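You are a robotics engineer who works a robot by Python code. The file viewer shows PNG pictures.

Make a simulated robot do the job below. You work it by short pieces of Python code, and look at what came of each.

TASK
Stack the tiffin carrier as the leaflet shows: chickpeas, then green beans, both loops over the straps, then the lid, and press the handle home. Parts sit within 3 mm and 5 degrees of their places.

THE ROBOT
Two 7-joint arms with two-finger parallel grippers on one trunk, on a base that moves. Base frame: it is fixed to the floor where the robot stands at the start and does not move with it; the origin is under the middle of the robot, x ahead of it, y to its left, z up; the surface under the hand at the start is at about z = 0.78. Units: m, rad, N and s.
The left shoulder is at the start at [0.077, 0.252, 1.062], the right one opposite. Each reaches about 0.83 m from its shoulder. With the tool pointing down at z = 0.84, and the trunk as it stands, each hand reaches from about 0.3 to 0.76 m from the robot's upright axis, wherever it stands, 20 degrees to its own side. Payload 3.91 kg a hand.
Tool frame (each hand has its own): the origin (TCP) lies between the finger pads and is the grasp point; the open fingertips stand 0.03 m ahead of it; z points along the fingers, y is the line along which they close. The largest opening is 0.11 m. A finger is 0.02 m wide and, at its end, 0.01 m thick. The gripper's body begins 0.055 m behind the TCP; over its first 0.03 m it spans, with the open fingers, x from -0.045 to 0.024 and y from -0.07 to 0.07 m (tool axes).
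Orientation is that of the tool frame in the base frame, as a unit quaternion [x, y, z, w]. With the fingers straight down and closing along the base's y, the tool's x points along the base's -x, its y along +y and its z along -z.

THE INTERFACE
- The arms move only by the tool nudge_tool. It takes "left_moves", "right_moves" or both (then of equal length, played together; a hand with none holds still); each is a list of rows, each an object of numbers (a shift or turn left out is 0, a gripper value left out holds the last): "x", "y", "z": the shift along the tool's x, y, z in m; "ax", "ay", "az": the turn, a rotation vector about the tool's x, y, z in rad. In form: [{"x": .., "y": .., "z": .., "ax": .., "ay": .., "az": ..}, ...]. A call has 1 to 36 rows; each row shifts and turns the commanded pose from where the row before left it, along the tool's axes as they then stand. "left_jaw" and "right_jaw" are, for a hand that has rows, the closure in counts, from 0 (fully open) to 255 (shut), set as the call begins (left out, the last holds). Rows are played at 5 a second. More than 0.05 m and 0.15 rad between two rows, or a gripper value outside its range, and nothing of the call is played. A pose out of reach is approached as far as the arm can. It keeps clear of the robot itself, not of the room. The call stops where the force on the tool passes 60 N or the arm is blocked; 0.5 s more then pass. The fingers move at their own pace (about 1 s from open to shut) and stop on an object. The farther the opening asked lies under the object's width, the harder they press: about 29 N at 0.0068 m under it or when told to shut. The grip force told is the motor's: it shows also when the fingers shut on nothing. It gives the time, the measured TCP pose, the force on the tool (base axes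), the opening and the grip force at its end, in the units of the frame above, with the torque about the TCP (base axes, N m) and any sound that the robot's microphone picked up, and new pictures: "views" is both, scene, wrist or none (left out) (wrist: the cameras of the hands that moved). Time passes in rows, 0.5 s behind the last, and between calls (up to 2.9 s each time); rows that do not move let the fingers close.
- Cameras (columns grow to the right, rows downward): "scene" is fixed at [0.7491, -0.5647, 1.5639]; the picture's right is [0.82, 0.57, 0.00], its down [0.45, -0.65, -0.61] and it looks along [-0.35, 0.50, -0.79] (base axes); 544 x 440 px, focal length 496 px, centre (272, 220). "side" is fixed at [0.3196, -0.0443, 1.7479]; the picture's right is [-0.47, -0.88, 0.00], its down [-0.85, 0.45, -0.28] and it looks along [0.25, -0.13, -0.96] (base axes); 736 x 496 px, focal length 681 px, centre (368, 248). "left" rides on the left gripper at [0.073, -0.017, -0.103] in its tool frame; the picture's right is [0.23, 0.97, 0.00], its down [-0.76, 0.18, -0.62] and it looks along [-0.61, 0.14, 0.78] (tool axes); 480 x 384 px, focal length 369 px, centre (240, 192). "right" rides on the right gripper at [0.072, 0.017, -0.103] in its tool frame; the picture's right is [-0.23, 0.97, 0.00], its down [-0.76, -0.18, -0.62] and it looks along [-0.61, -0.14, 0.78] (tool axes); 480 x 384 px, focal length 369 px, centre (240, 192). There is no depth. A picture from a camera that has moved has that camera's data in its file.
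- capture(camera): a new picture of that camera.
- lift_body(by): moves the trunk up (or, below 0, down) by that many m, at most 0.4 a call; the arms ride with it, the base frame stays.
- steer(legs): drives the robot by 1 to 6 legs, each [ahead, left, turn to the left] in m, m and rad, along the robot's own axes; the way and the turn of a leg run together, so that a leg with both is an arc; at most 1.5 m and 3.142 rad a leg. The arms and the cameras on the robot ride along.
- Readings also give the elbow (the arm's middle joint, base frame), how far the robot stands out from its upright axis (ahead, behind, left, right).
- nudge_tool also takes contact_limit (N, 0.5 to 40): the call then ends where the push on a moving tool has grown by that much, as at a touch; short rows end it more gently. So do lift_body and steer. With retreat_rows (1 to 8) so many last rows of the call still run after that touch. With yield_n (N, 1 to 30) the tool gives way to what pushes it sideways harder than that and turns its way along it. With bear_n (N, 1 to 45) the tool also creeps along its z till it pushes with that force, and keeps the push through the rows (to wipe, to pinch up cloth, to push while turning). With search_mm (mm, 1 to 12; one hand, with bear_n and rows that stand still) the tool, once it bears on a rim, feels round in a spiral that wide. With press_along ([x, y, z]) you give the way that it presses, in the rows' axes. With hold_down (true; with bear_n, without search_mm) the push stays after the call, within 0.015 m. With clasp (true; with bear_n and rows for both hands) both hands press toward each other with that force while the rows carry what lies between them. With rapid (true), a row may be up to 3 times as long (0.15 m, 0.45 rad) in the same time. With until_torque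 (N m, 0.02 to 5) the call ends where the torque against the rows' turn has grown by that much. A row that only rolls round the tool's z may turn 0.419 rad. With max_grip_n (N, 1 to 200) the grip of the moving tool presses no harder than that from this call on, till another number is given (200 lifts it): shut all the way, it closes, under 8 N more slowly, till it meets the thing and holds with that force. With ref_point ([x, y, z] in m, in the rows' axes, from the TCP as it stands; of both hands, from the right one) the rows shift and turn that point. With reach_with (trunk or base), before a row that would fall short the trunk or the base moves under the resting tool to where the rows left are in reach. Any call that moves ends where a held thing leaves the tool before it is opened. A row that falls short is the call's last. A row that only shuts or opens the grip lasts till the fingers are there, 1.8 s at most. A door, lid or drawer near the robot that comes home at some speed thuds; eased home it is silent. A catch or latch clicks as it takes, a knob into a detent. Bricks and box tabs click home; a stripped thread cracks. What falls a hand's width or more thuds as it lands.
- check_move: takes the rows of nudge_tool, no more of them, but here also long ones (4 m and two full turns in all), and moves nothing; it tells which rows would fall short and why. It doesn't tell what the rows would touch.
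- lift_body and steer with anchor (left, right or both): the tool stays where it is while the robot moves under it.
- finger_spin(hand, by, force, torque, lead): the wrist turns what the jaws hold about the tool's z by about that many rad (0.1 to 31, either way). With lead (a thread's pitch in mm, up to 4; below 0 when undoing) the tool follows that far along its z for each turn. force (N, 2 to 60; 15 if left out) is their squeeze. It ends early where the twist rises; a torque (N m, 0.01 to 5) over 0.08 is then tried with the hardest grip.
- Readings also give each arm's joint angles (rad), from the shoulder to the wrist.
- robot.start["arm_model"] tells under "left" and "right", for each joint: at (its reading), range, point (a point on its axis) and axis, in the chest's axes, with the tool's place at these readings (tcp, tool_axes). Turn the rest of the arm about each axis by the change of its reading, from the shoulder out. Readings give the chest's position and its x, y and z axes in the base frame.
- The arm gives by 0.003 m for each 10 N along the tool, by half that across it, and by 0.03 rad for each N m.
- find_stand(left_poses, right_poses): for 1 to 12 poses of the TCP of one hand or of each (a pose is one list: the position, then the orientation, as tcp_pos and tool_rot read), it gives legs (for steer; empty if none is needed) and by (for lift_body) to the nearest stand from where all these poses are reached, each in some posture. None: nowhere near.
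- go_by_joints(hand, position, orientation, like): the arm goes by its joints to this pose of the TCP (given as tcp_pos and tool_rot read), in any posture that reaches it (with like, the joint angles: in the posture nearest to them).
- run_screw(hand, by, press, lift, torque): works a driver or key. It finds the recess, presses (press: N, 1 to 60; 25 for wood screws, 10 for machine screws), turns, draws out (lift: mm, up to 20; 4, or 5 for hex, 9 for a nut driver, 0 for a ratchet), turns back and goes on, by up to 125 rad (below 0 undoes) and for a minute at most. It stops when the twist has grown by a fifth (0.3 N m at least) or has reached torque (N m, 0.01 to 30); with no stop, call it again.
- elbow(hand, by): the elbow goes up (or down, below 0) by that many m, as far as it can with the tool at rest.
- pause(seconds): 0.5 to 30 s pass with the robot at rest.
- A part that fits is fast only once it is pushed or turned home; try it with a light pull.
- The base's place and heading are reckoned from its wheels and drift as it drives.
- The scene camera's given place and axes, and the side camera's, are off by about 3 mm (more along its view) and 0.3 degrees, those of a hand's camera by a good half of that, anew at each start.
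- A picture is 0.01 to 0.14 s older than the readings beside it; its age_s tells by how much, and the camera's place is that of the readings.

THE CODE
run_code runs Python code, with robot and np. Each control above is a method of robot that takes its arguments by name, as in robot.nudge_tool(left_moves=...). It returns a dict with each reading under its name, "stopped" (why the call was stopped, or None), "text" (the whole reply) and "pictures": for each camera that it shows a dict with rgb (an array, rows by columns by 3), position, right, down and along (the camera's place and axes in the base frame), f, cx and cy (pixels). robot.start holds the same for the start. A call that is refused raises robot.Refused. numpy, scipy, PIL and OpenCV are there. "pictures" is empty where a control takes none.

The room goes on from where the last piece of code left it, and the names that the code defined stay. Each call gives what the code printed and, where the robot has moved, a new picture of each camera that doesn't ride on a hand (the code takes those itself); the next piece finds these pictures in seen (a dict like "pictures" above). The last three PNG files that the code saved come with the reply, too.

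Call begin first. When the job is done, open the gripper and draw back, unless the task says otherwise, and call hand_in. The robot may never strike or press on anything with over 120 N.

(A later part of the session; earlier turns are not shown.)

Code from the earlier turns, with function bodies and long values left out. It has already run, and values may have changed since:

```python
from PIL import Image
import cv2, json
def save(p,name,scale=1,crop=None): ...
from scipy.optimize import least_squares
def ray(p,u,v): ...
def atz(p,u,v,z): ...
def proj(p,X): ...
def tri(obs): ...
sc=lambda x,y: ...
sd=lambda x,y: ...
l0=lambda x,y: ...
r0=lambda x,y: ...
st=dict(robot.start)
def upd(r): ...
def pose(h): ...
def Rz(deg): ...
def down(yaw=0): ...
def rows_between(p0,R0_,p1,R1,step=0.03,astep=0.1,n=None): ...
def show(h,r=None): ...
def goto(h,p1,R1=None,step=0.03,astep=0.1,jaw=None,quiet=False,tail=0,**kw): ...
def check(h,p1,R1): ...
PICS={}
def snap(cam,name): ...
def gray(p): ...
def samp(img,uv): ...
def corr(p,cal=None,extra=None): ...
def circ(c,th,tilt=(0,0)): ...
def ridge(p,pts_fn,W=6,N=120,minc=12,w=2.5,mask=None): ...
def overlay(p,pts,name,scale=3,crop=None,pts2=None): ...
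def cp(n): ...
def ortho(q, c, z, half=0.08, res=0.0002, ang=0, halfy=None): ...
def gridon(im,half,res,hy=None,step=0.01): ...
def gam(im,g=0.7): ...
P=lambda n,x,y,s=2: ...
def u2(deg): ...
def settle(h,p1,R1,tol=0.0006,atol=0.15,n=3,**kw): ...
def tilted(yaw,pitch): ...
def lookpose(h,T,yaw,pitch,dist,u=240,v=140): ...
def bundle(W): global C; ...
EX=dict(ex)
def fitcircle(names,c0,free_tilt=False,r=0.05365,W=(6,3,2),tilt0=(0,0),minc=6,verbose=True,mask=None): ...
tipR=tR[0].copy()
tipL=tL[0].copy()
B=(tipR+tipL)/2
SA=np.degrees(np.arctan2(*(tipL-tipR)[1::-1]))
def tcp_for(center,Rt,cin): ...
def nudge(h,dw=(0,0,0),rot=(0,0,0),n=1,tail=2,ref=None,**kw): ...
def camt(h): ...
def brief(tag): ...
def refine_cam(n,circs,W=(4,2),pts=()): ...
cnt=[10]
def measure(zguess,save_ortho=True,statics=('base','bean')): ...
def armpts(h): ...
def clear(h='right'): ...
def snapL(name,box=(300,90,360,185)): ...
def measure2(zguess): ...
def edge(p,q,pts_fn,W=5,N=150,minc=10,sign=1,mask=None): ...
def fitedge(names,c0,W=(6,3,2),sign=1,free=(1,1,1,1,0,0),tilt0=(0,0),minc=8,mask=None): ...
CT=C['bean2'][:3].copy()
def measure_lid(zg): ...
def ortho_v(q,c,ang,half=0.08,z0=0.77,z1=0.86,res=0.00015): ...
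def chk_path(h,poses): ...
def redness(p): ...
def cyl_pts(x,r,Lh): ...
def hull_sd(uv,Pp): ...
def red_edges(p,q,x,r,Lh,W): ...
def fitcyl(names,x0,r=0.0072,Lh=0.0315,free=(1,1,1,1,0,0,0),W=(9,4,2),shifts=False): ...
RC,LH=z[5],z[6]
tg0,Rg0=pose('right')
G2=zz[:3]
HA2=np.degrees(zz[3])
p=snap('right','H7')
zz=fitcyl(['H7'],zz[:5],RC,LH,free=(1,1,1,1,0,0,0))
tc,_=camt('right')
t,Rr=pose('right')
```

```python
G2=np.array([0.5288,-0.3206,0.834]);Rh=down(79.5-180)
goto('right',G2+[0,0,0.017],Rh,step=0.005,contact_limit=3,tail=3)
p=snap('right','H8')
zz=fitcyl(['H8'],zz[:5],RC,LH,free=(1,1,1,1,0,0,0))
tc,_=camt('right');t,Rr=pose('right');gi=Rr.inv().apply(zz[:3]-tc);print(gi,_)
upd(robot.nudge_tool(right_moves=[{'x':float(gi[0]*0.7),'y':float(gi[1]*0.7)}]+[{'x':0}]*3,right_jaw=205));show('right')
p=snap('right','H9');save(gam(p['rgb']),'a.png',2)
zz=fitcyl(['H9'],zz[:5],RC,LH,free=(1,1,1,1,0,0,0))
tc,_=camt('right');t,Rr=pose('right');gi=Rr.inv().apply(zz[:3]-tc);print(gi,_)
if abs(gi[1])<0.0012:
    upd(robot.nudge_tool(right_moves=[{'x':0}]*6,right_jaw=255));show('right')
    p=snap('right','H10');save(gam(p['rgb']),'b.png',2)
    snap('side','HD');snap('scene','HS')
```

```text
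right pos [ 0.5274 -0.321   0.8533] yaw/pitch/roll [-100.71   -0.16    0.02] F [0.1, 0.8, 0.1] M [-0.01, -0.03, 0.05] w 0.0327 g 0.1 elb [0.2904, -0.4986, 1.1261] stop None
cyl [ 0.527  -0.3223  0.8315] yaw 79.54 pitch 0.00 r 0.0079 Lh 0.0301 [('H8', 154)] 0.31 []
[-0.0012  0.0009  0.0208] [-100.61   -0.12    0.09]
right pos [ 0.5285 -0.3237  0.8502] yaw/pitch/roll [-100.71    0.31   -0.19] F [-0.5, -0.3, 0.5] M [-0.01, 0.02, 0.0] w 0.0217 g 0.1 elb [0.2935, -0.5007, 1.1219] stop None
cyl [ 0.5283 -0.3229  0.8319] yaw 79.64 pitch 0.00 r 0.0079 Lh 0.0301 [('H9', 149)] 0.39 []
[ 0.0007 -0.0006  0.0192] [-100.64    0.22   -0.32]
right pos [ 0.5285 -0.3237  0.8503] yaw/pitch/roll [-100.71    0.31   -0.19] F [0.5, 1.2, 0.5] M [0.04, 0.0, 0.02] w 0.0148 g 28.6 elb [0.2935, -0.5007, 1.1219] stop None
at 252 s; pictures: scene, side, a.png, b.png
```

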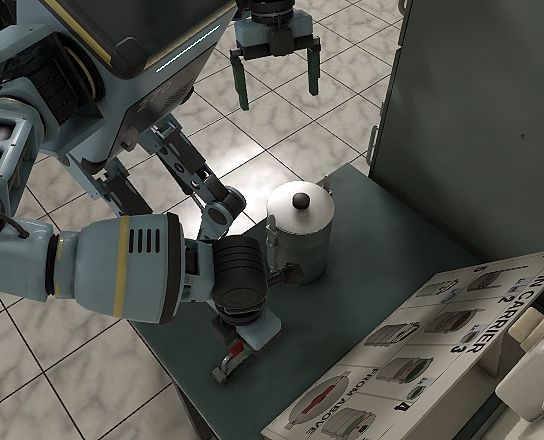

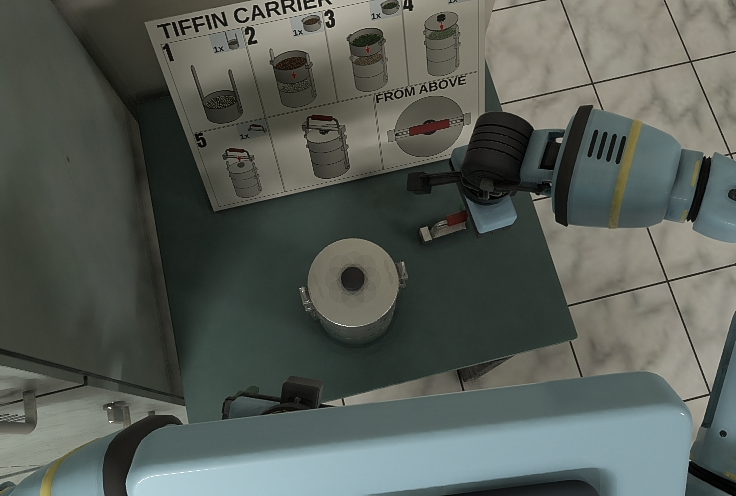

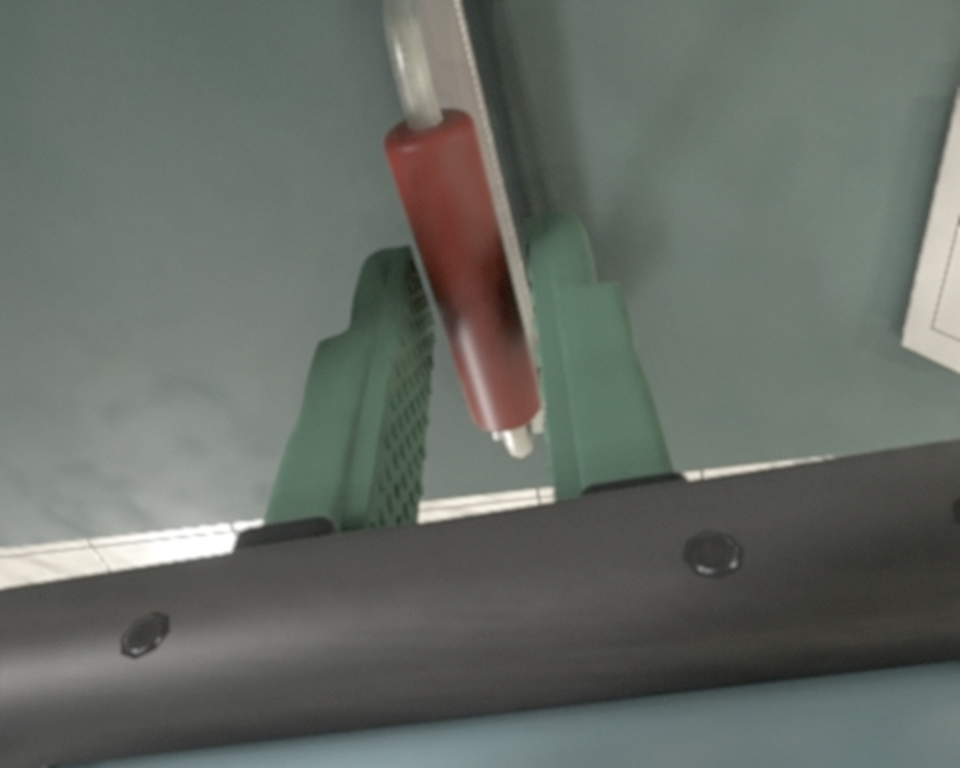

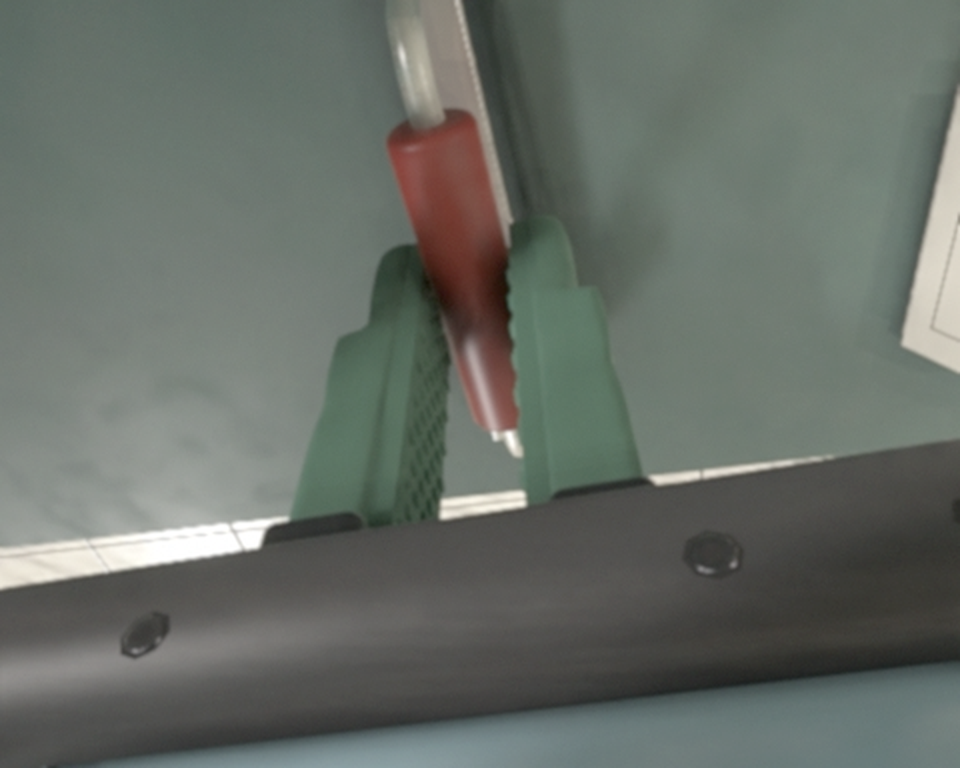

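```python
t,Rr=pose('right')
goto('right',[t[0],t[1],1.07],Rr,step=0.02)
check('left',[0.385,-0.05,1.045],tilted(-28,22))
goto('left',[0.385,-0.05,1.045],tilted(-28,22),step=0.015,tail=4)
p=snap('left','LE');snap('side','DE');snap('scene','SE')
xl,o=fitedge(['DE','SE'],[*CT[:2],0.944,0.0552],W=(2.5,1.5),free=(1,1,1,0,0,0),sign=0)
overlay(dict(rgb=gam(p['rgb'])),proj(cp('LE'),np.vstack([tipL,tipR,circ([*CT[:2],0.944,0.0552],np.linspace(0,6.28,40))])),'a.png',3,(40,0,440,280))
ims=[overlay(dict(rgb=gam(PICS[n]['rgb'])),proj(cp(n),np.vstack([tipL,tipR])),None,6,cr) for n,cr in(('DE',(290,230,420,350)),('SE',(240,160,350,280)))]
Image.fromarray(np.hstack(ims)).save('b.png')
```

```text
right pos [ 0.5274 -0.321   1.0704] yaw/pitch/roll [-100.71    0.31   -0.19] F [-1.4, 0.3, -0.2] M [-0.04, 0.01, 0.0] w 0.0148 g 29.0 elb [0.2734, -0.4859, 1.196] stop None
every row is in reach
left pos [ 0.3843 -0.0515  1.0447] yaw/pitch/roll [-27.94 -22.02  -0.11] F [0.6, 0.3, 1.0] M [-0.01, -0.02, 0.01] w 0.11 g 0.0 elb [0.391, 0.2784, 1.1692] stop None
edge fit [ 0.4965 -0.1209  0.9425  0.0552] [0. 0.] [('DE', 150), ('SE', 124)] 0.19
at 257 s; pictures: scene, side, a.png, b.png
```

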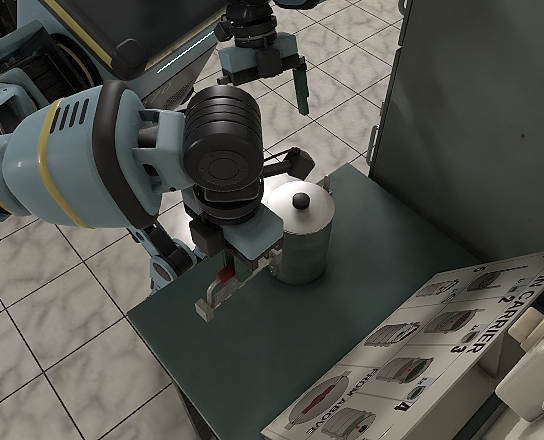

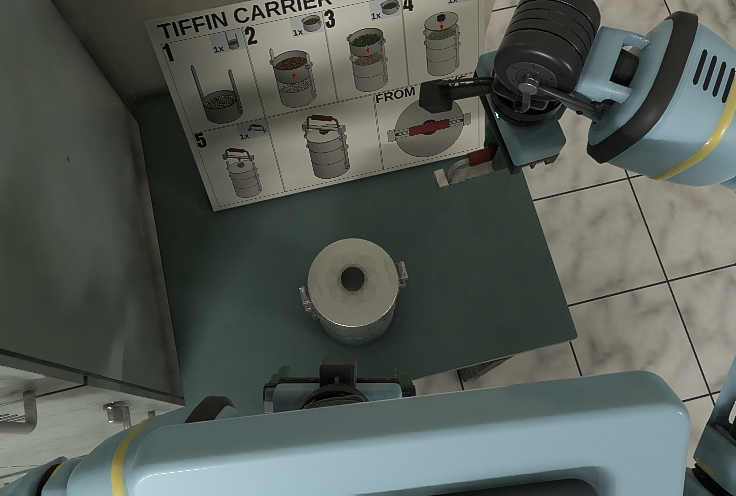

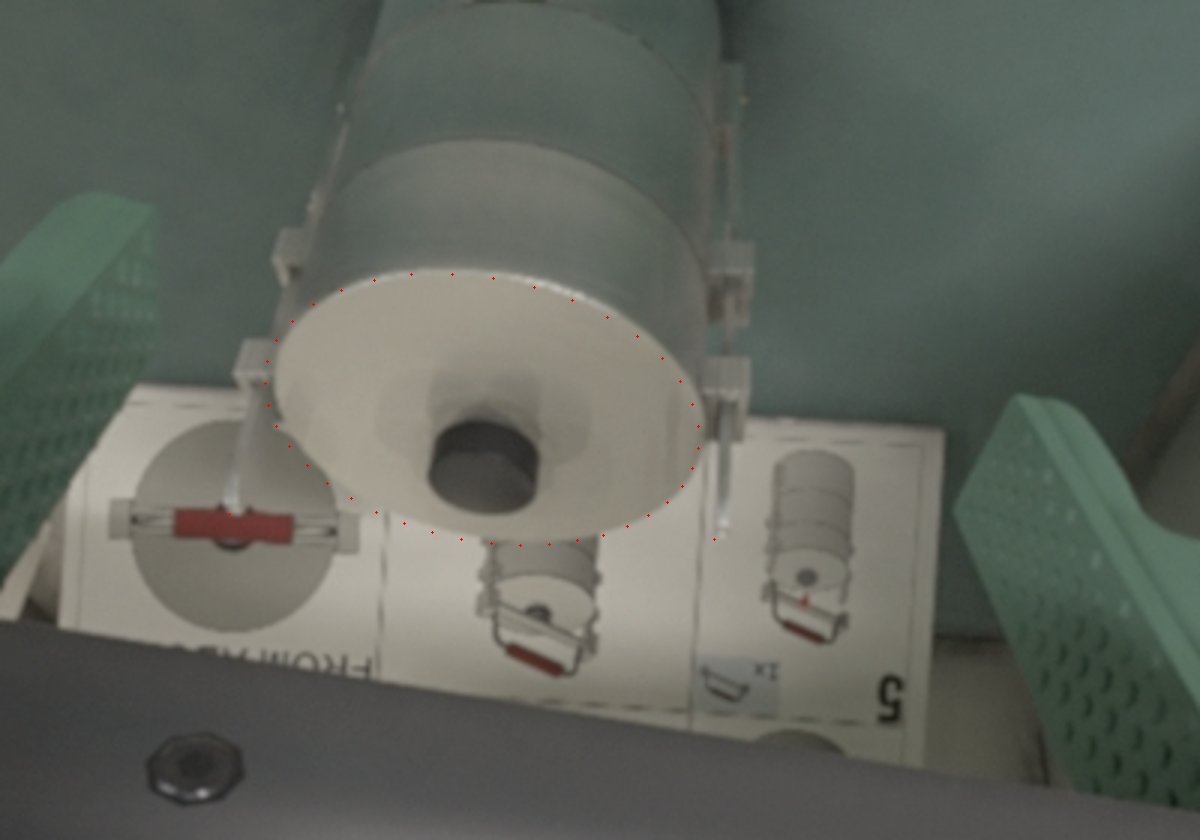

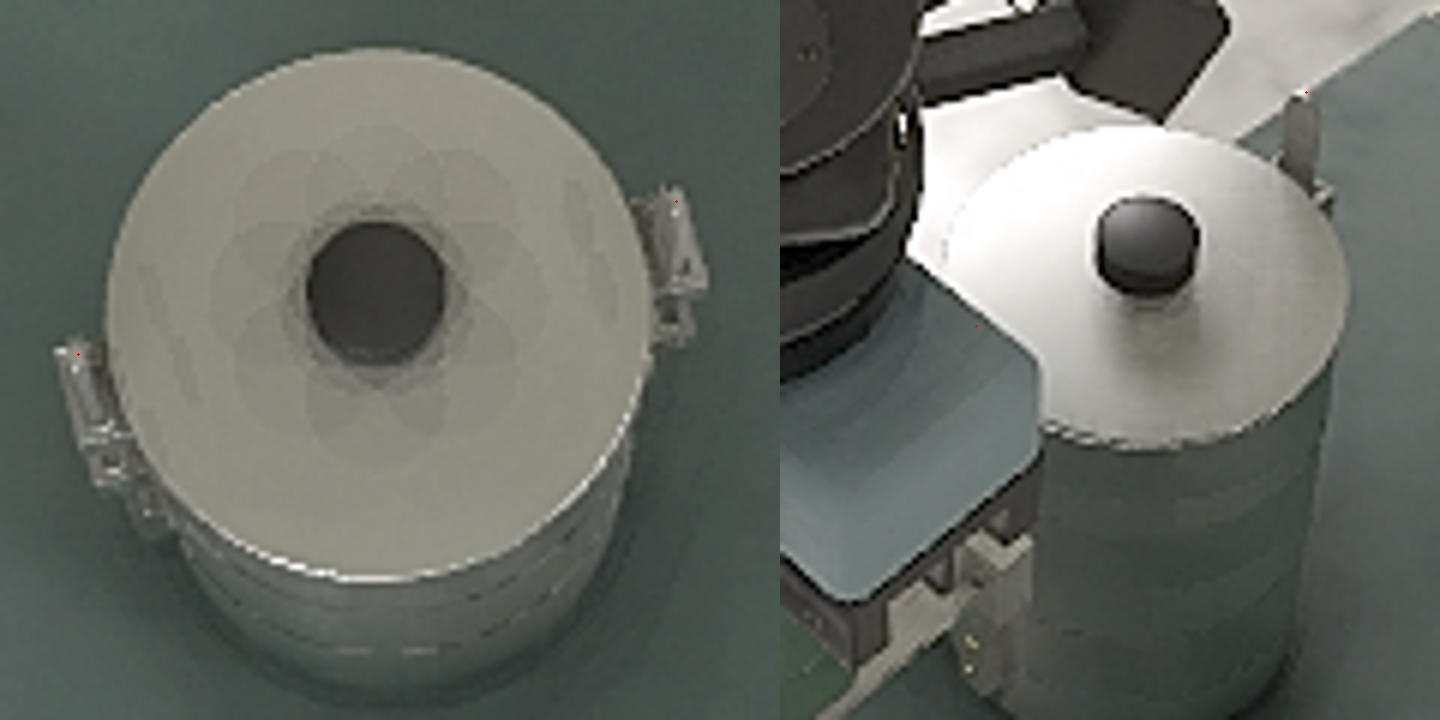

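```python
pts=[(tipR,(40+232/3,513/3)),(tipL,(40+722/3,537/3)),(np.array([0.7237,-0.0032,0.7863]),(40+945/3,428/3)),(np.array([0.4963,-0.1213,0.9570]),(40+484/3,467/3))]
p=PICS['LE']
def res(e):
    q=corr(p,extra=e);return np.concatenate([3*(proj(q,X)[0]-uv) for X,uv in pts]+[e[:3]/0.001,e[3:]/0.0015])
s=least_squares(res,np.zeros(6),x_scale=0.001);EX['LE']=s.x;REF='LE';print(s.x,(s.fun[:8]/3).round(1))
gin=np.array([0.0003,0.0,0.0172]);sock_drop=0.055   # grip axis in tool; socket mouths below the axis
Rt=Rz(SA-79.6)*Rr
pt=np.array([B[0],B[1],B[2]+0.022+sock_drop])-Rt.apply(gin);print(pt)
goto('right',pt,Rt,step=0.015,tail=2)
goto('right',pt-[0,0,0.010],Rt,step=0.003,tail=3,contact_limit=2.5)
snapL('LF',box=(260,135,350,235));snap('side','DF');snap('scene','SF');snap('right','HF')
def box(c,ang,ha,hc,z0,z1):
    e1,e2=u2(ang),u2(ang+90);V=[np.array([c[0],c[1],z])+a*ha*e1+b*hc*e2 for z in(z0,z1) for a,b in((1,1),(1,-1),(-1,-1),(-1,1))]
    E=[(0,1),(1,2),(2,3),(3,0),(4,5),(5,6),(6,7),(7,4),(0,4),(1,5),(2,6),(3,7)]
    return np.vstack([np.linspace(V[i],V[j],7) for i,j in E])
def sockets(c,ang,z0): return np.vstack([box(np.array(c)+s*0.06*u2(ang),ang,0.00575,0.0108,z0,z0+0.025) for s in(1,-1)])
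def view(ln,dn,sn,z0,c=None,ang=None):
    c=B if c is None else c;ang=SA if ang is None else ang
    M=sockets(c,ang,z0)
    overlay(dict(rgb=gam(PICS[ln]['rgb'])),proj(cp(ln),M),'a.png',5,(70,110,330,260),proj(cp(ln),np.vstack([tipL,tipR])))
    ims=[overlay(dict(rgb=gam(PICS[n]['rgb'])),proj(cp(n),M),None,7,cr) for n,cr in((dn,(288,230,418,330)),(sn,(255,135,345,235)))]
    Image.fromarray(np.hstack(ims)).save('b.png')
zb=pose('right')[0][2]-0.0722
view('LF','DF','SF',zb);print(zb,camt('right'))
```

```text
[-0.0013  0.0004  0.0019 -0.0015 -0.0009  0.001 ] [ 0.4 -0.6 -0.1 -0.3 -0.1  0.3 -0.4  0.9]
[ 0.4958 -0.1216  1.0674]
right pos [ 0.4958 -0.1227  1.0671] yaw/pitch/roll [-103.49    0.18    0.14] F [-0.3, -0.4, 0.1] M [-0.03, -0.01, -0.02] w 0.0148 g 28.6 elb [0.3344, -0.3826, 1.2227] stop None
right pos [ 0.4963 -0.1214  1.0587] yaw/pitch/roll [-103.24    0.54   -0.31] F [-0.2, 0.2, 0.1] M [0.02, 0.02, 0.02] w 0.0148 g 28.6 elb [0.3396, -0.3847, 1.2189] stop None
   left picture shift [-0.2374  0.1243] 0.834
0.9864999999999999 (array([ 0.496 , -0.1206,  1.0582]), array([-103.3 ,    0.36,   -0.32]))
at 261 s; pictures: scene, side, a.png, b.png
```

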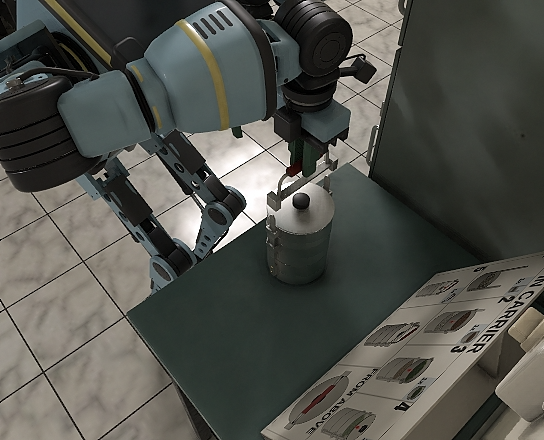

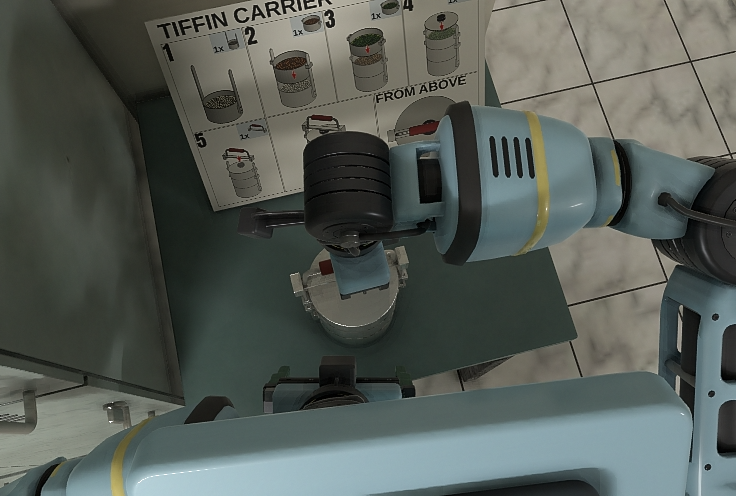

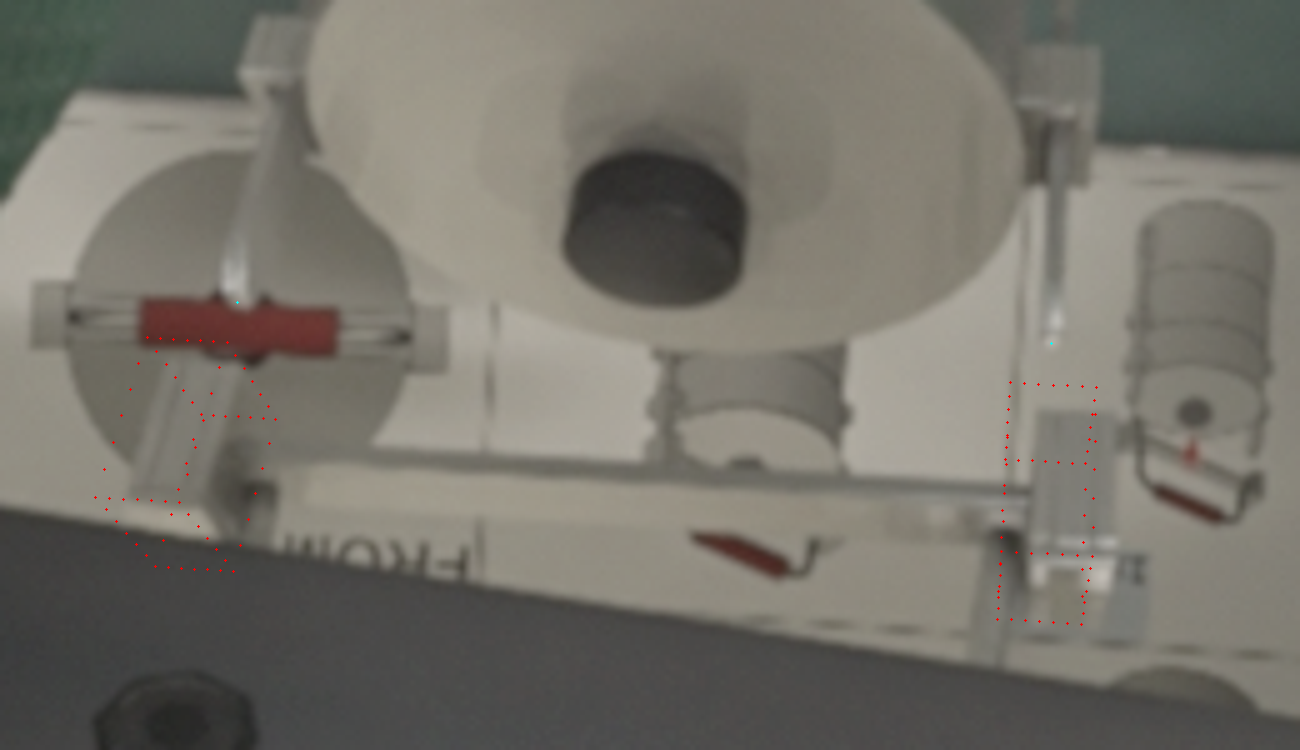

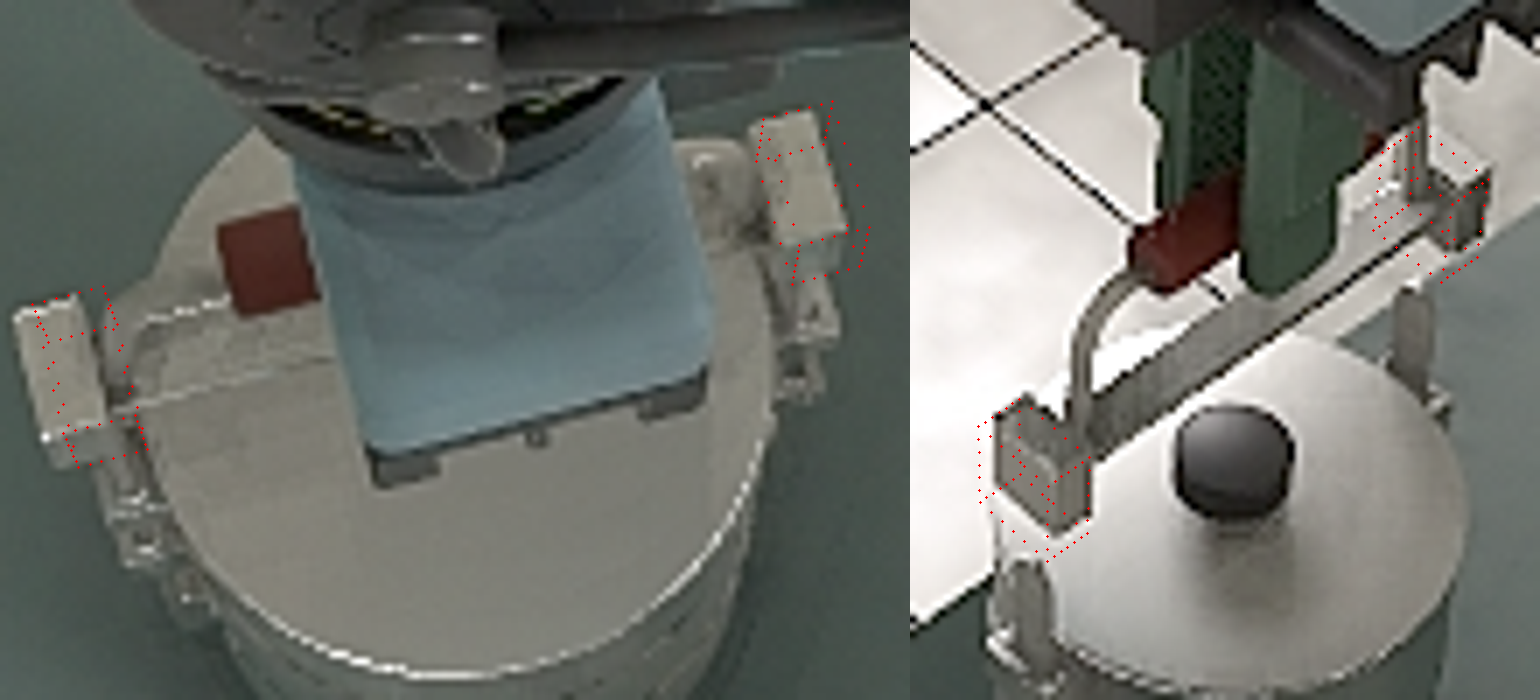

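```python
nudge('right',-0.0033*u2(SA)+[0,0,-0.006],n=3,tail=3,contact_limit=2.5);show('right')
def hshot(ztop):
    cnt[0]+=1;k=cnt[0]+100;ln,dn,sn='L%d'%k,'D%d'%k,'S%d'%k
    snapL(ln,box=(310,135,350,225));snap('side',dn);snap('scene',sn)
    ims=[gridon(gam(ortho(cp(dn),B,ztop,0.08,0.000125,SA,0.02)),0.08,0.000125,0.02),gridon(gam(ortho(cp(sn),B,ztop,0.08,0.000125,SA,0.02)),0.08,0.000125,0.02)]
    v=ortho_v(cp(ln),B+0.0108*u2(SA+90),SA,0.08,0.95,1.02,0.000125)
    v=cv2.normalize(v,None,0,255,cv2.NORM_MINMAX)
    ims.append(gridon(v,0.08,0.000125,0.04))
    Image.fromarray(np.vstack([i[:,:1280] for i in ims])).save('c.png')
    return ln,dn,sn
zt=pose('right')[0][2]-0.0475;print(zt,camt('right'))
ln,dn,sn=hshot(zt)
def sockets(c,ang,z0): return np.vstack([box(np.array(c)+s*0.06*u2(ang),ang,0.00575,0.0108,z0,z0+0.022) for s in(1,-1)])
view(ln,dn,sn,zt-0.022)
```

```text
right pos [ 0.4965 -0.1238  1.0522] yaw/pitch/roll [-103.24    0.54   -0.31] F [0.0, 0.0, -0.8] M [0.01, 0.0, 0.0] w 0.0148 g 29.0 elb [0.3408, -0.3883, 1.2156] stop None
1.0047 (array([ 0.4955, -0.1232,  1.052 ]), array([-103.29,    0.43,   -0.35]))
   left picture shift [-0.1253  0.2899] 0.924
at 263 s; pictures: scene, side, c.png, a.png, b.png
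```

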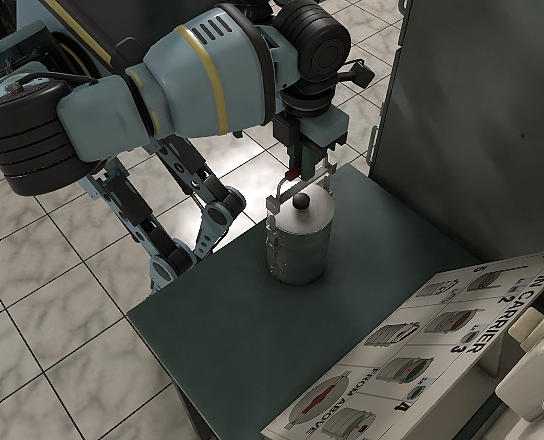

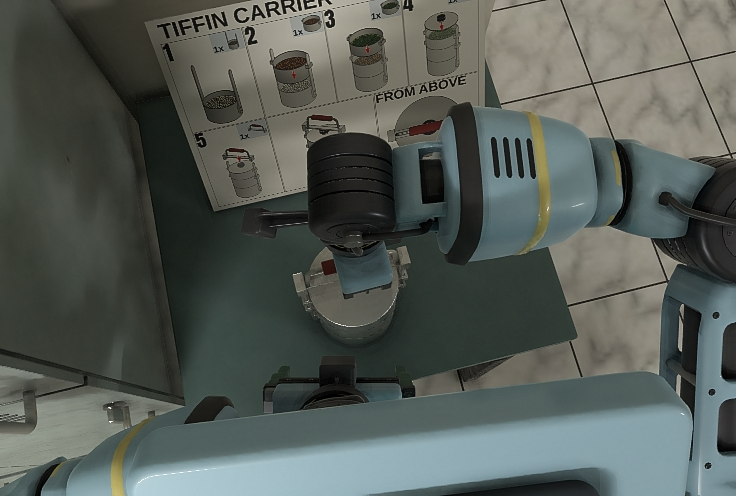

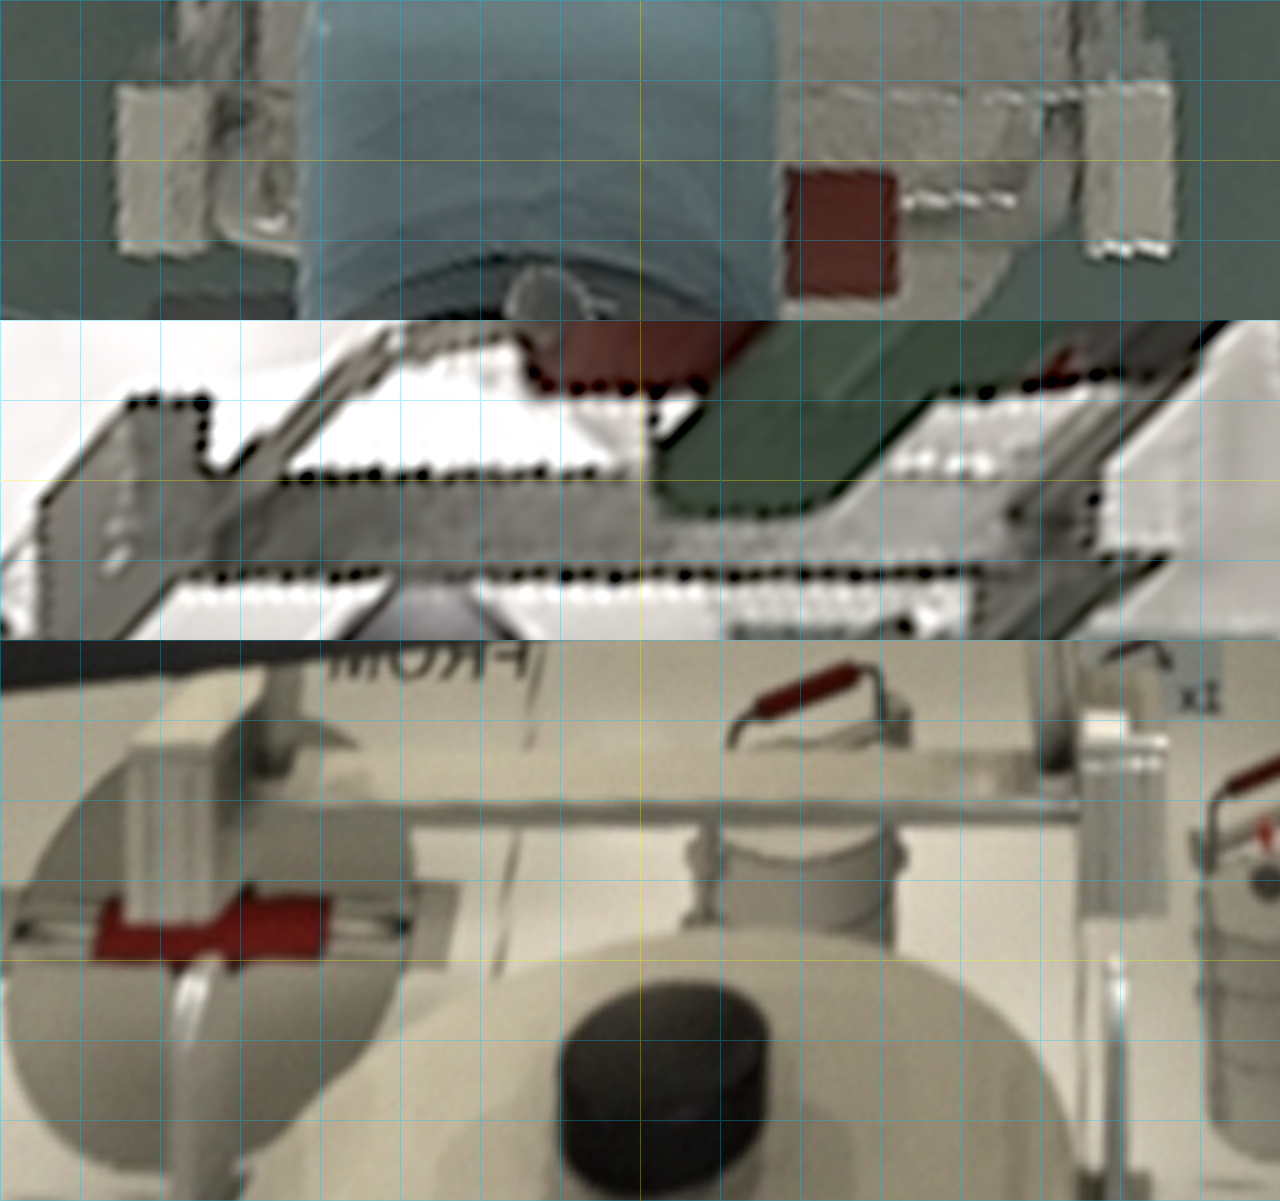

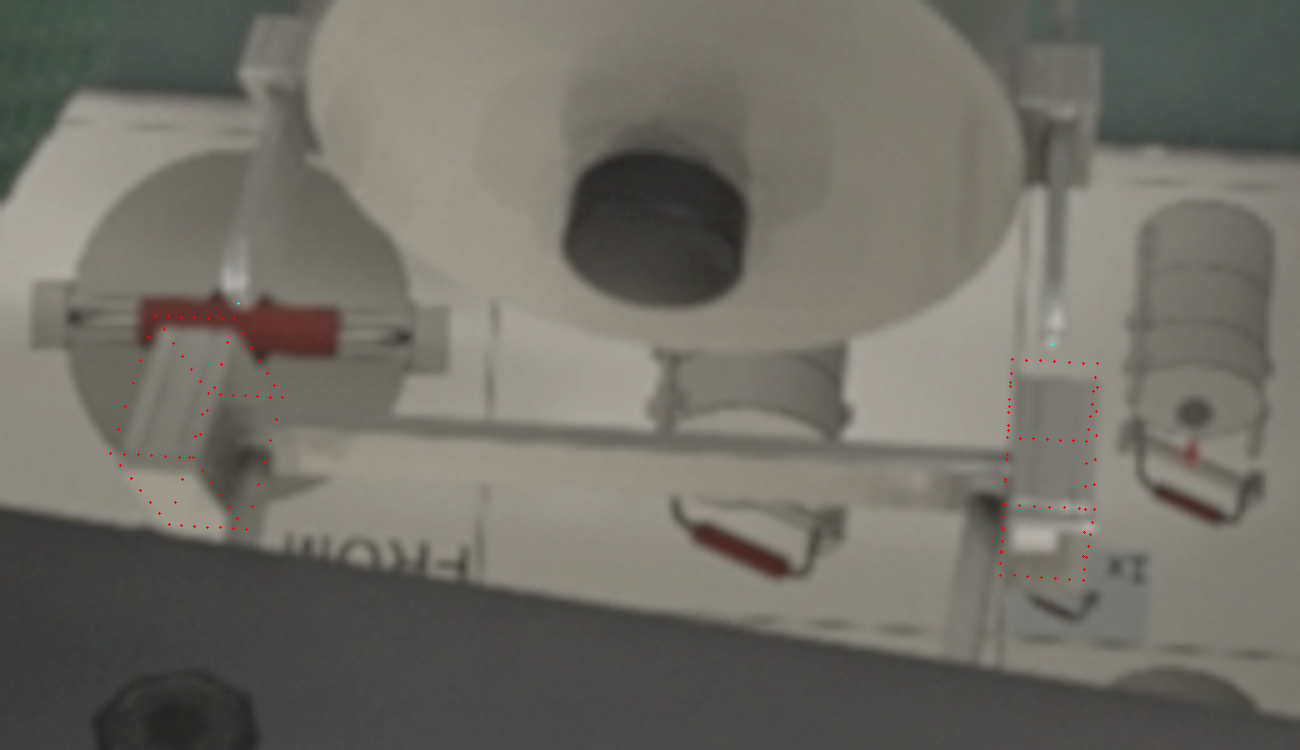

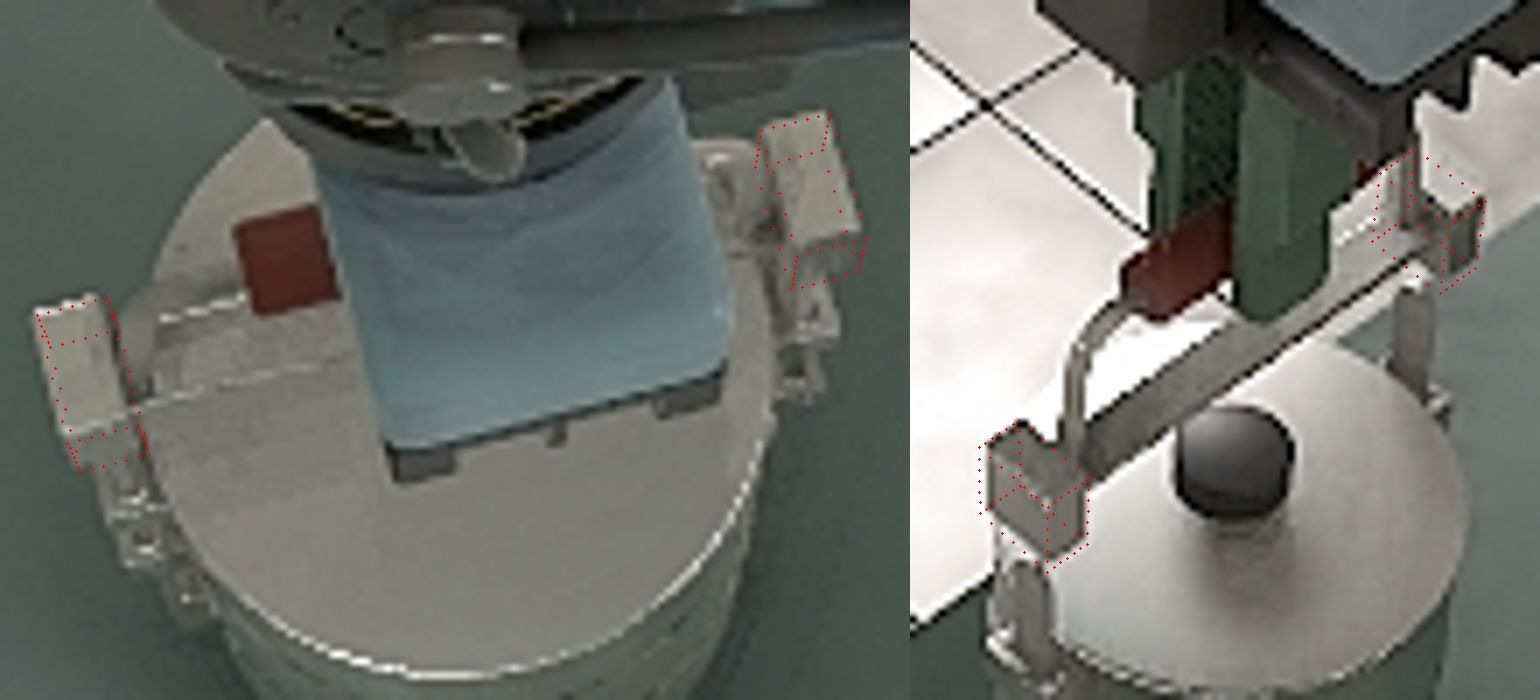

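```python
ZT0=1.0063;tz0=(pose('right')[0][2]+camt('right')[0][2])/2
RES=0.000125
TD=ortho(cp(dn),B,ZT0,0.08,RES,SA,0.02).astype(np.float32).mean(2)
TV=ortho_v(cp(ln),B+0.0108*u2(SA+90),SA,0.08,0.95,1.02,RES).astype(np.float32).mean(2)
off0=np.array([0.6,-0.8])
def mt(T,I,box,m,dy0=0):
    x0,y0,x1,y1=box;t=T[y0:y1,x0:x1];ya=max(0,y0+dy0-m);sub=I[ya:y1+dy0+m,x0-m:x1+m]
    c=cv2.matchTemplate(sub,t,cv2.TM_CCOEFF_NORMED);_,mx,_,loc=cv2.minMaxLoc(c)
    return loc[0]-m,loc[1]+ya-y0,mx
def hmeas():
    cnt[0]+=1;k=cnt[0]+100;ln,dn,sn='L%d'%k,'D%d'%k,'S%d'%k
    snapL(ln,box=(310,135,350,160));snap('side',dn);snap('scene',sn)
    zt=ZT0+(pose('right')[0][2]+camt('right')[0][2])/2-tz0
    I=ortho(cp(dn),B,zt,0.08,RES,SA,0.02).astype(np.float32).mean(2)
    a=mt(TD,I,(90,70,235,280),36);b=mt(TD,I,(1065,60,1205,280),36)
    al=off0[0]+(a[0]+b[0])/2*RES*1e3;ac=off0[1]-(a[1]+b[1])/2*RES*1e3
    print('   along %.1f across %.1f yaw %.2f top %.4f'%(al,ac,np.degrees(-(b[1]-a[1])*RES/0.12),zt),np.round([a[2],b[2]],2))
    return np.array([al,ac])*1e-3,zt,ln,dn,sn
e=off0*1e-3
for dz in(0.004,0.003,0.002):
    nudge('right',-0.7*(e[0]*u2(SA)+e[1]*u2(SA+90))+[0,0,-dz],n=2,tail=3,contact_limit=2.5);show('right')
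    e,zt,ln,dn,sn=hmeas()
    if st['stopped']:break
view(ln,dn,sn,zt-0.022)
```

```text
right pos [ 0.496  -0.1235  1.0484] yaw/pitch/roll [-103.24    0.54   -0.31] F [0.3, 0.3, -0.6] M [0.02, 0.01, -0.01] w 0.0148 g 28.8 elb [0.3414, -0.3933, 1.2121] stop None
   along -0.3 across -0.3 yaw 0.00 top 1.0026 [0.96 0.95]
right pos [ 0.4946 -0.1237  1.0459] yaw/pitch/roll [-103.24    0.54   -0.31] F [0.3, -0.4, 0.3] M [-0.04, -0.01, 0.0] w 0.0148 g 29.4 elb [0.3419, -0.3928, 1.2103] stop None
   along -0.0 across 1.3 yaw -0.06 top 1.0004 [0.97 0.9 ]
right pos [ 0.4952 -0.1239  1.0435] yaw/pitch/roll [-103.24    0.54   -0.31] F [-0.2, 0.5, -1.0] M [-0.01, -0.03, 0.0] w 0.0148 g 29.3 elb [0.3416, -0.3914, 1.2096] stop None
   left picture shift [-0.3027  0.1923] 0.998
   along -0.7 across 0.1 yaw -0.06 top 0.9968 [0.97 0.9 ]
at 266 s; pictures: scene, side, a.png, b.png
```

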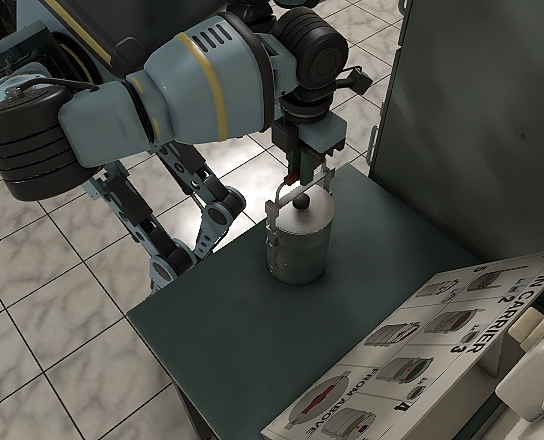

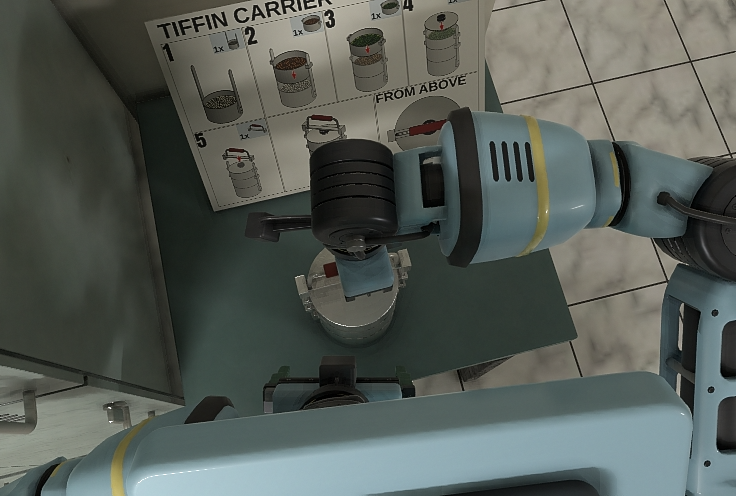

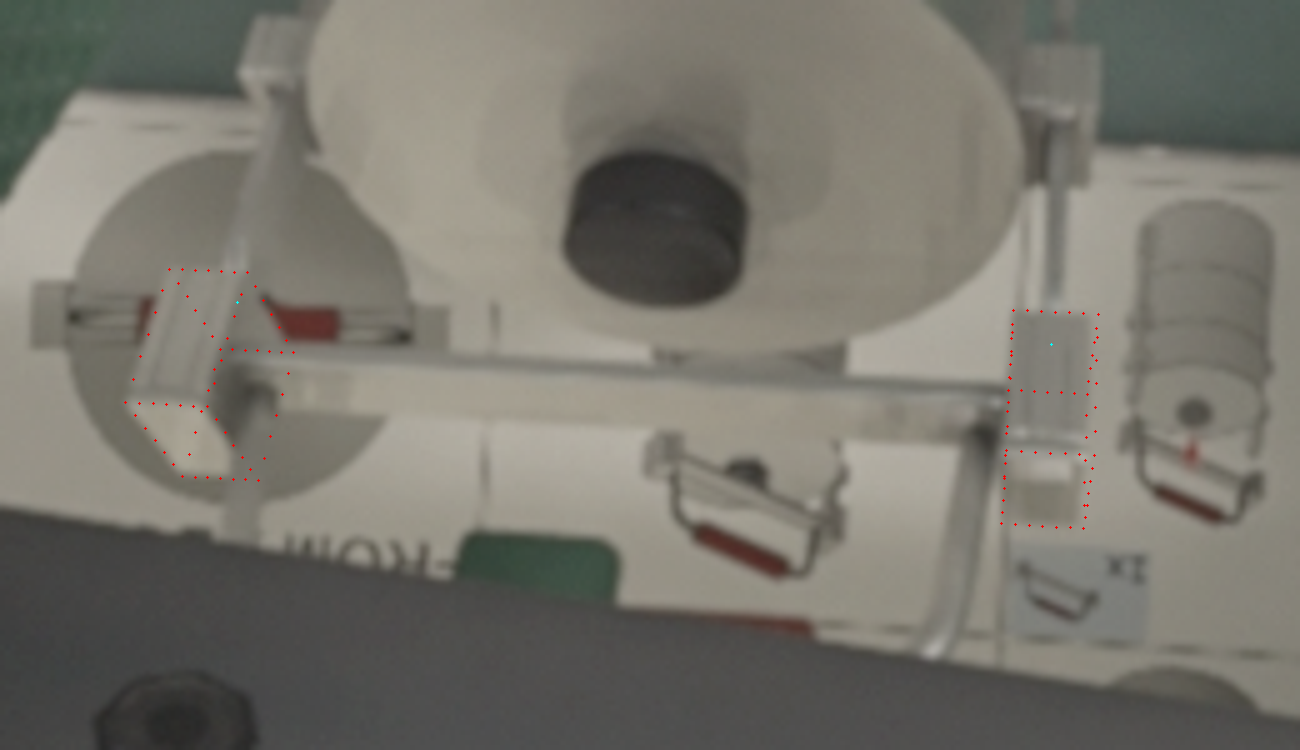

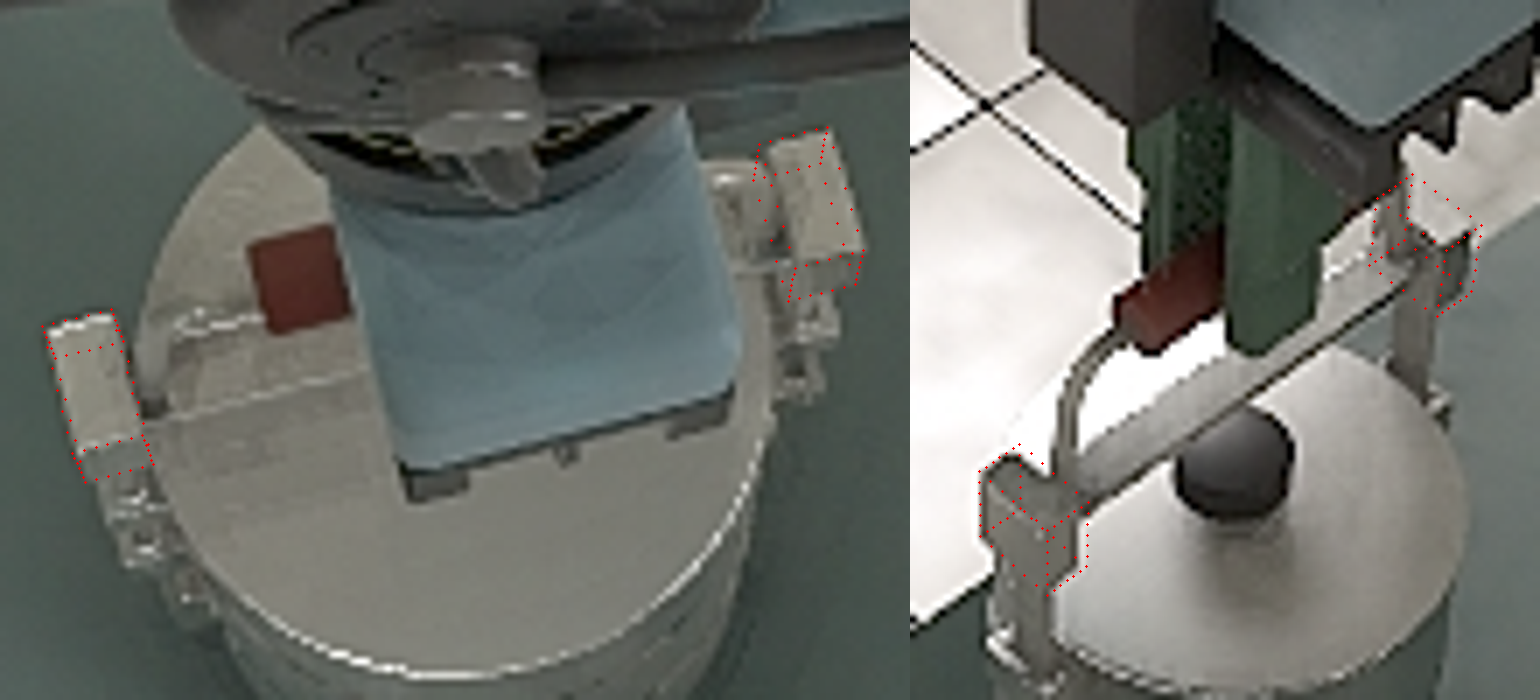

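```python
def extra_text(r):
    std=('time_s','left_','right_','left joints','right joints','trunk','robot x','stands','chest')
    for l in r['text'].split('\n'):
        if not l.startswith(std):print('   >>',l)
    for k in r:
        if 'sound' in k or 'hear' in k:print('   >>',k,r[k])
for i in range(11):
    r=nudge('right',-0.45*(e[0]*u2(SA)+e[1]*u2(SA+90))+[0,0,-0.002],n=2,tail=4,contact_limit=4);show('right');extra_text(r)
    e,zt,ln,dn,sn=hmeas()
    if st['stopped'] or st['right_force'][2]>2:break
view(ln,dn,sn,zt-0.022)
```

```text
right pos [ 0.4945 -0.1232  1.0412] yaw/pitch/roll [-103.24    0.54   -0.31] F [0.1, 0.0, -1.5] M [0.02, -0.04, -0.01] w 0.0148 g 28.9 elb [0.3399, -0.3941, 1.2098] stop None
   along 0.8 across 0.9 yaw 0.00 top 0.9948 [0.95 0.96]
right pos [ 0.4959 -0.1228  1.04  ] yaw/pitch/roll [-103.24    0.54   -0.31] F [-0.1, -0.5, 0.2] M [0.02, 0.01, 0.01] w 0.0148 g 29.1 elb [0.3432, -0.3904, 1.2111] stop None
   along 0.8 across 1.1 yaw -0.12 top 0.9937 [0.95 0.92]
right pos [ 0.4954 -0.1235  1.0384] yaw/pitch/roll [-103.24    0.54   -0.31] F [-0.8, -0.5, -1.4] M [-0.02, 0.01, 0.0] w 0.0148 g 29.3 elb [0.344, -0.3946, 1.207] stop None
   along 0.2 across 0.3 yaw 0.00 top 0.9922 [0.97 0.92]
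right pos [ 0.4972 -0.1252  1.035 ] yaw/pitch/roll [-103.24    0.54   -0.31] F [0.1, 0.2, -0.8] M [0.03, -0.03, -0.02] w 0.0148 g 29.0 elb [0.3455, -0.3945, 1.2097] stop None
   along -0.5 across -0.7 yaw -0.12 top 0.9892 [0.94 0.89]
right pos [ 0.4931 -0.1242  1.0326] yaw/pitch/roll [-103.24    0.54   -0.31] F [-0.6, -0.4, -0.1] M [-0.02, -0.03, 0.0] w 0.0148 g 29.1 elb [0.3412, -0.3948, 1.2032] stop None
   along -0.5 across 0.6 yaw -0.06 top 0.9866 [0.94 0.95]
right pos [ 0.4957 -0.1256  1.0307] yaw/pitch/roll [-103.24    0.54   -0.31] F [-0.9, -0.2, -0.3] M [-0.03, -0.01, 0.03] w 0.0148 g 29.3 elb [0.3462, -0.3925, 1.2052] stop None
   along -1.0 across -0.9 yaw -0.18 top 0.9848 [0.94 0.95]
right pos [ 0.4957 -0.1237  1.0287] yaw/pitch/roll [-103.24    0.54   -0.31] F [0.1, -0.4, 0.0] M [0.0, -0.01, -0.01] w 0.0148 g 29.3 elb [0.3452, -0.3958, 1.2046] stop None
   left picture shift [-0.3016  0.1609] 0.998
   along 0.5 across 0.1 yaw -0.12 top 0.9830 [0.93 0.89]
right pos [ 0.4944 -0.1256  1.0274] yaw/pitch/roll [-103.24    0.54   -0.31] F [0.4, -0.4, 0.1] M [-0.03, -0.01, 0.02] w 0.0148 g 28.9 elb [0.3445, -0.3933, 1.2031] stop None
   along -1.2 across 0.3 yaw -0.12 top 0.9815 [0.94 0.91]
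right pos [ 0.4958 -0.1254  1.0255] yaw/pitch/roll [-103.24    0.54   -0.31] F [-0.5, -0.3, 0.1] M [-0.02, -0.04, 0.03] w 0.0148 g 29.2 elb [0.3442, -0.3943, 1.1991] stop None
   along 0.3 across -0.4 yaw -0.18 top 0.9791 [0.95 0.92]
right pos [ 0.4964 -0.1244  1.024 ] yaw/pitch/roll [-103.4     0.53   -0.31] F [-0.4, -0.4, -0.7] M [-0.01, 0.0, -0.02] w 0.0148 g 29.1 elb [0.3455, -0.3926, 1.2014] stop None
   along -0.3 across -0.9 yaw -0.12 top 0.9782 [0.93 0.9 ]
right pos [ 0.496  -0.1241  1.0223] yaw/pitch/roll [-103.4     0.53   -0.31] F [-0.3, -0.4, -0.7] M [-0.01, -0.02, -0.01] w 0.0148 g 29.5 elb [0.3458, -0.3963, 1.1993] stop None
   along 0.2 across 0.3 yaw -0.18 top 0.9761 [0.95 0.93]
at 282 s; pictures: scene, side, a.png, b.png
```

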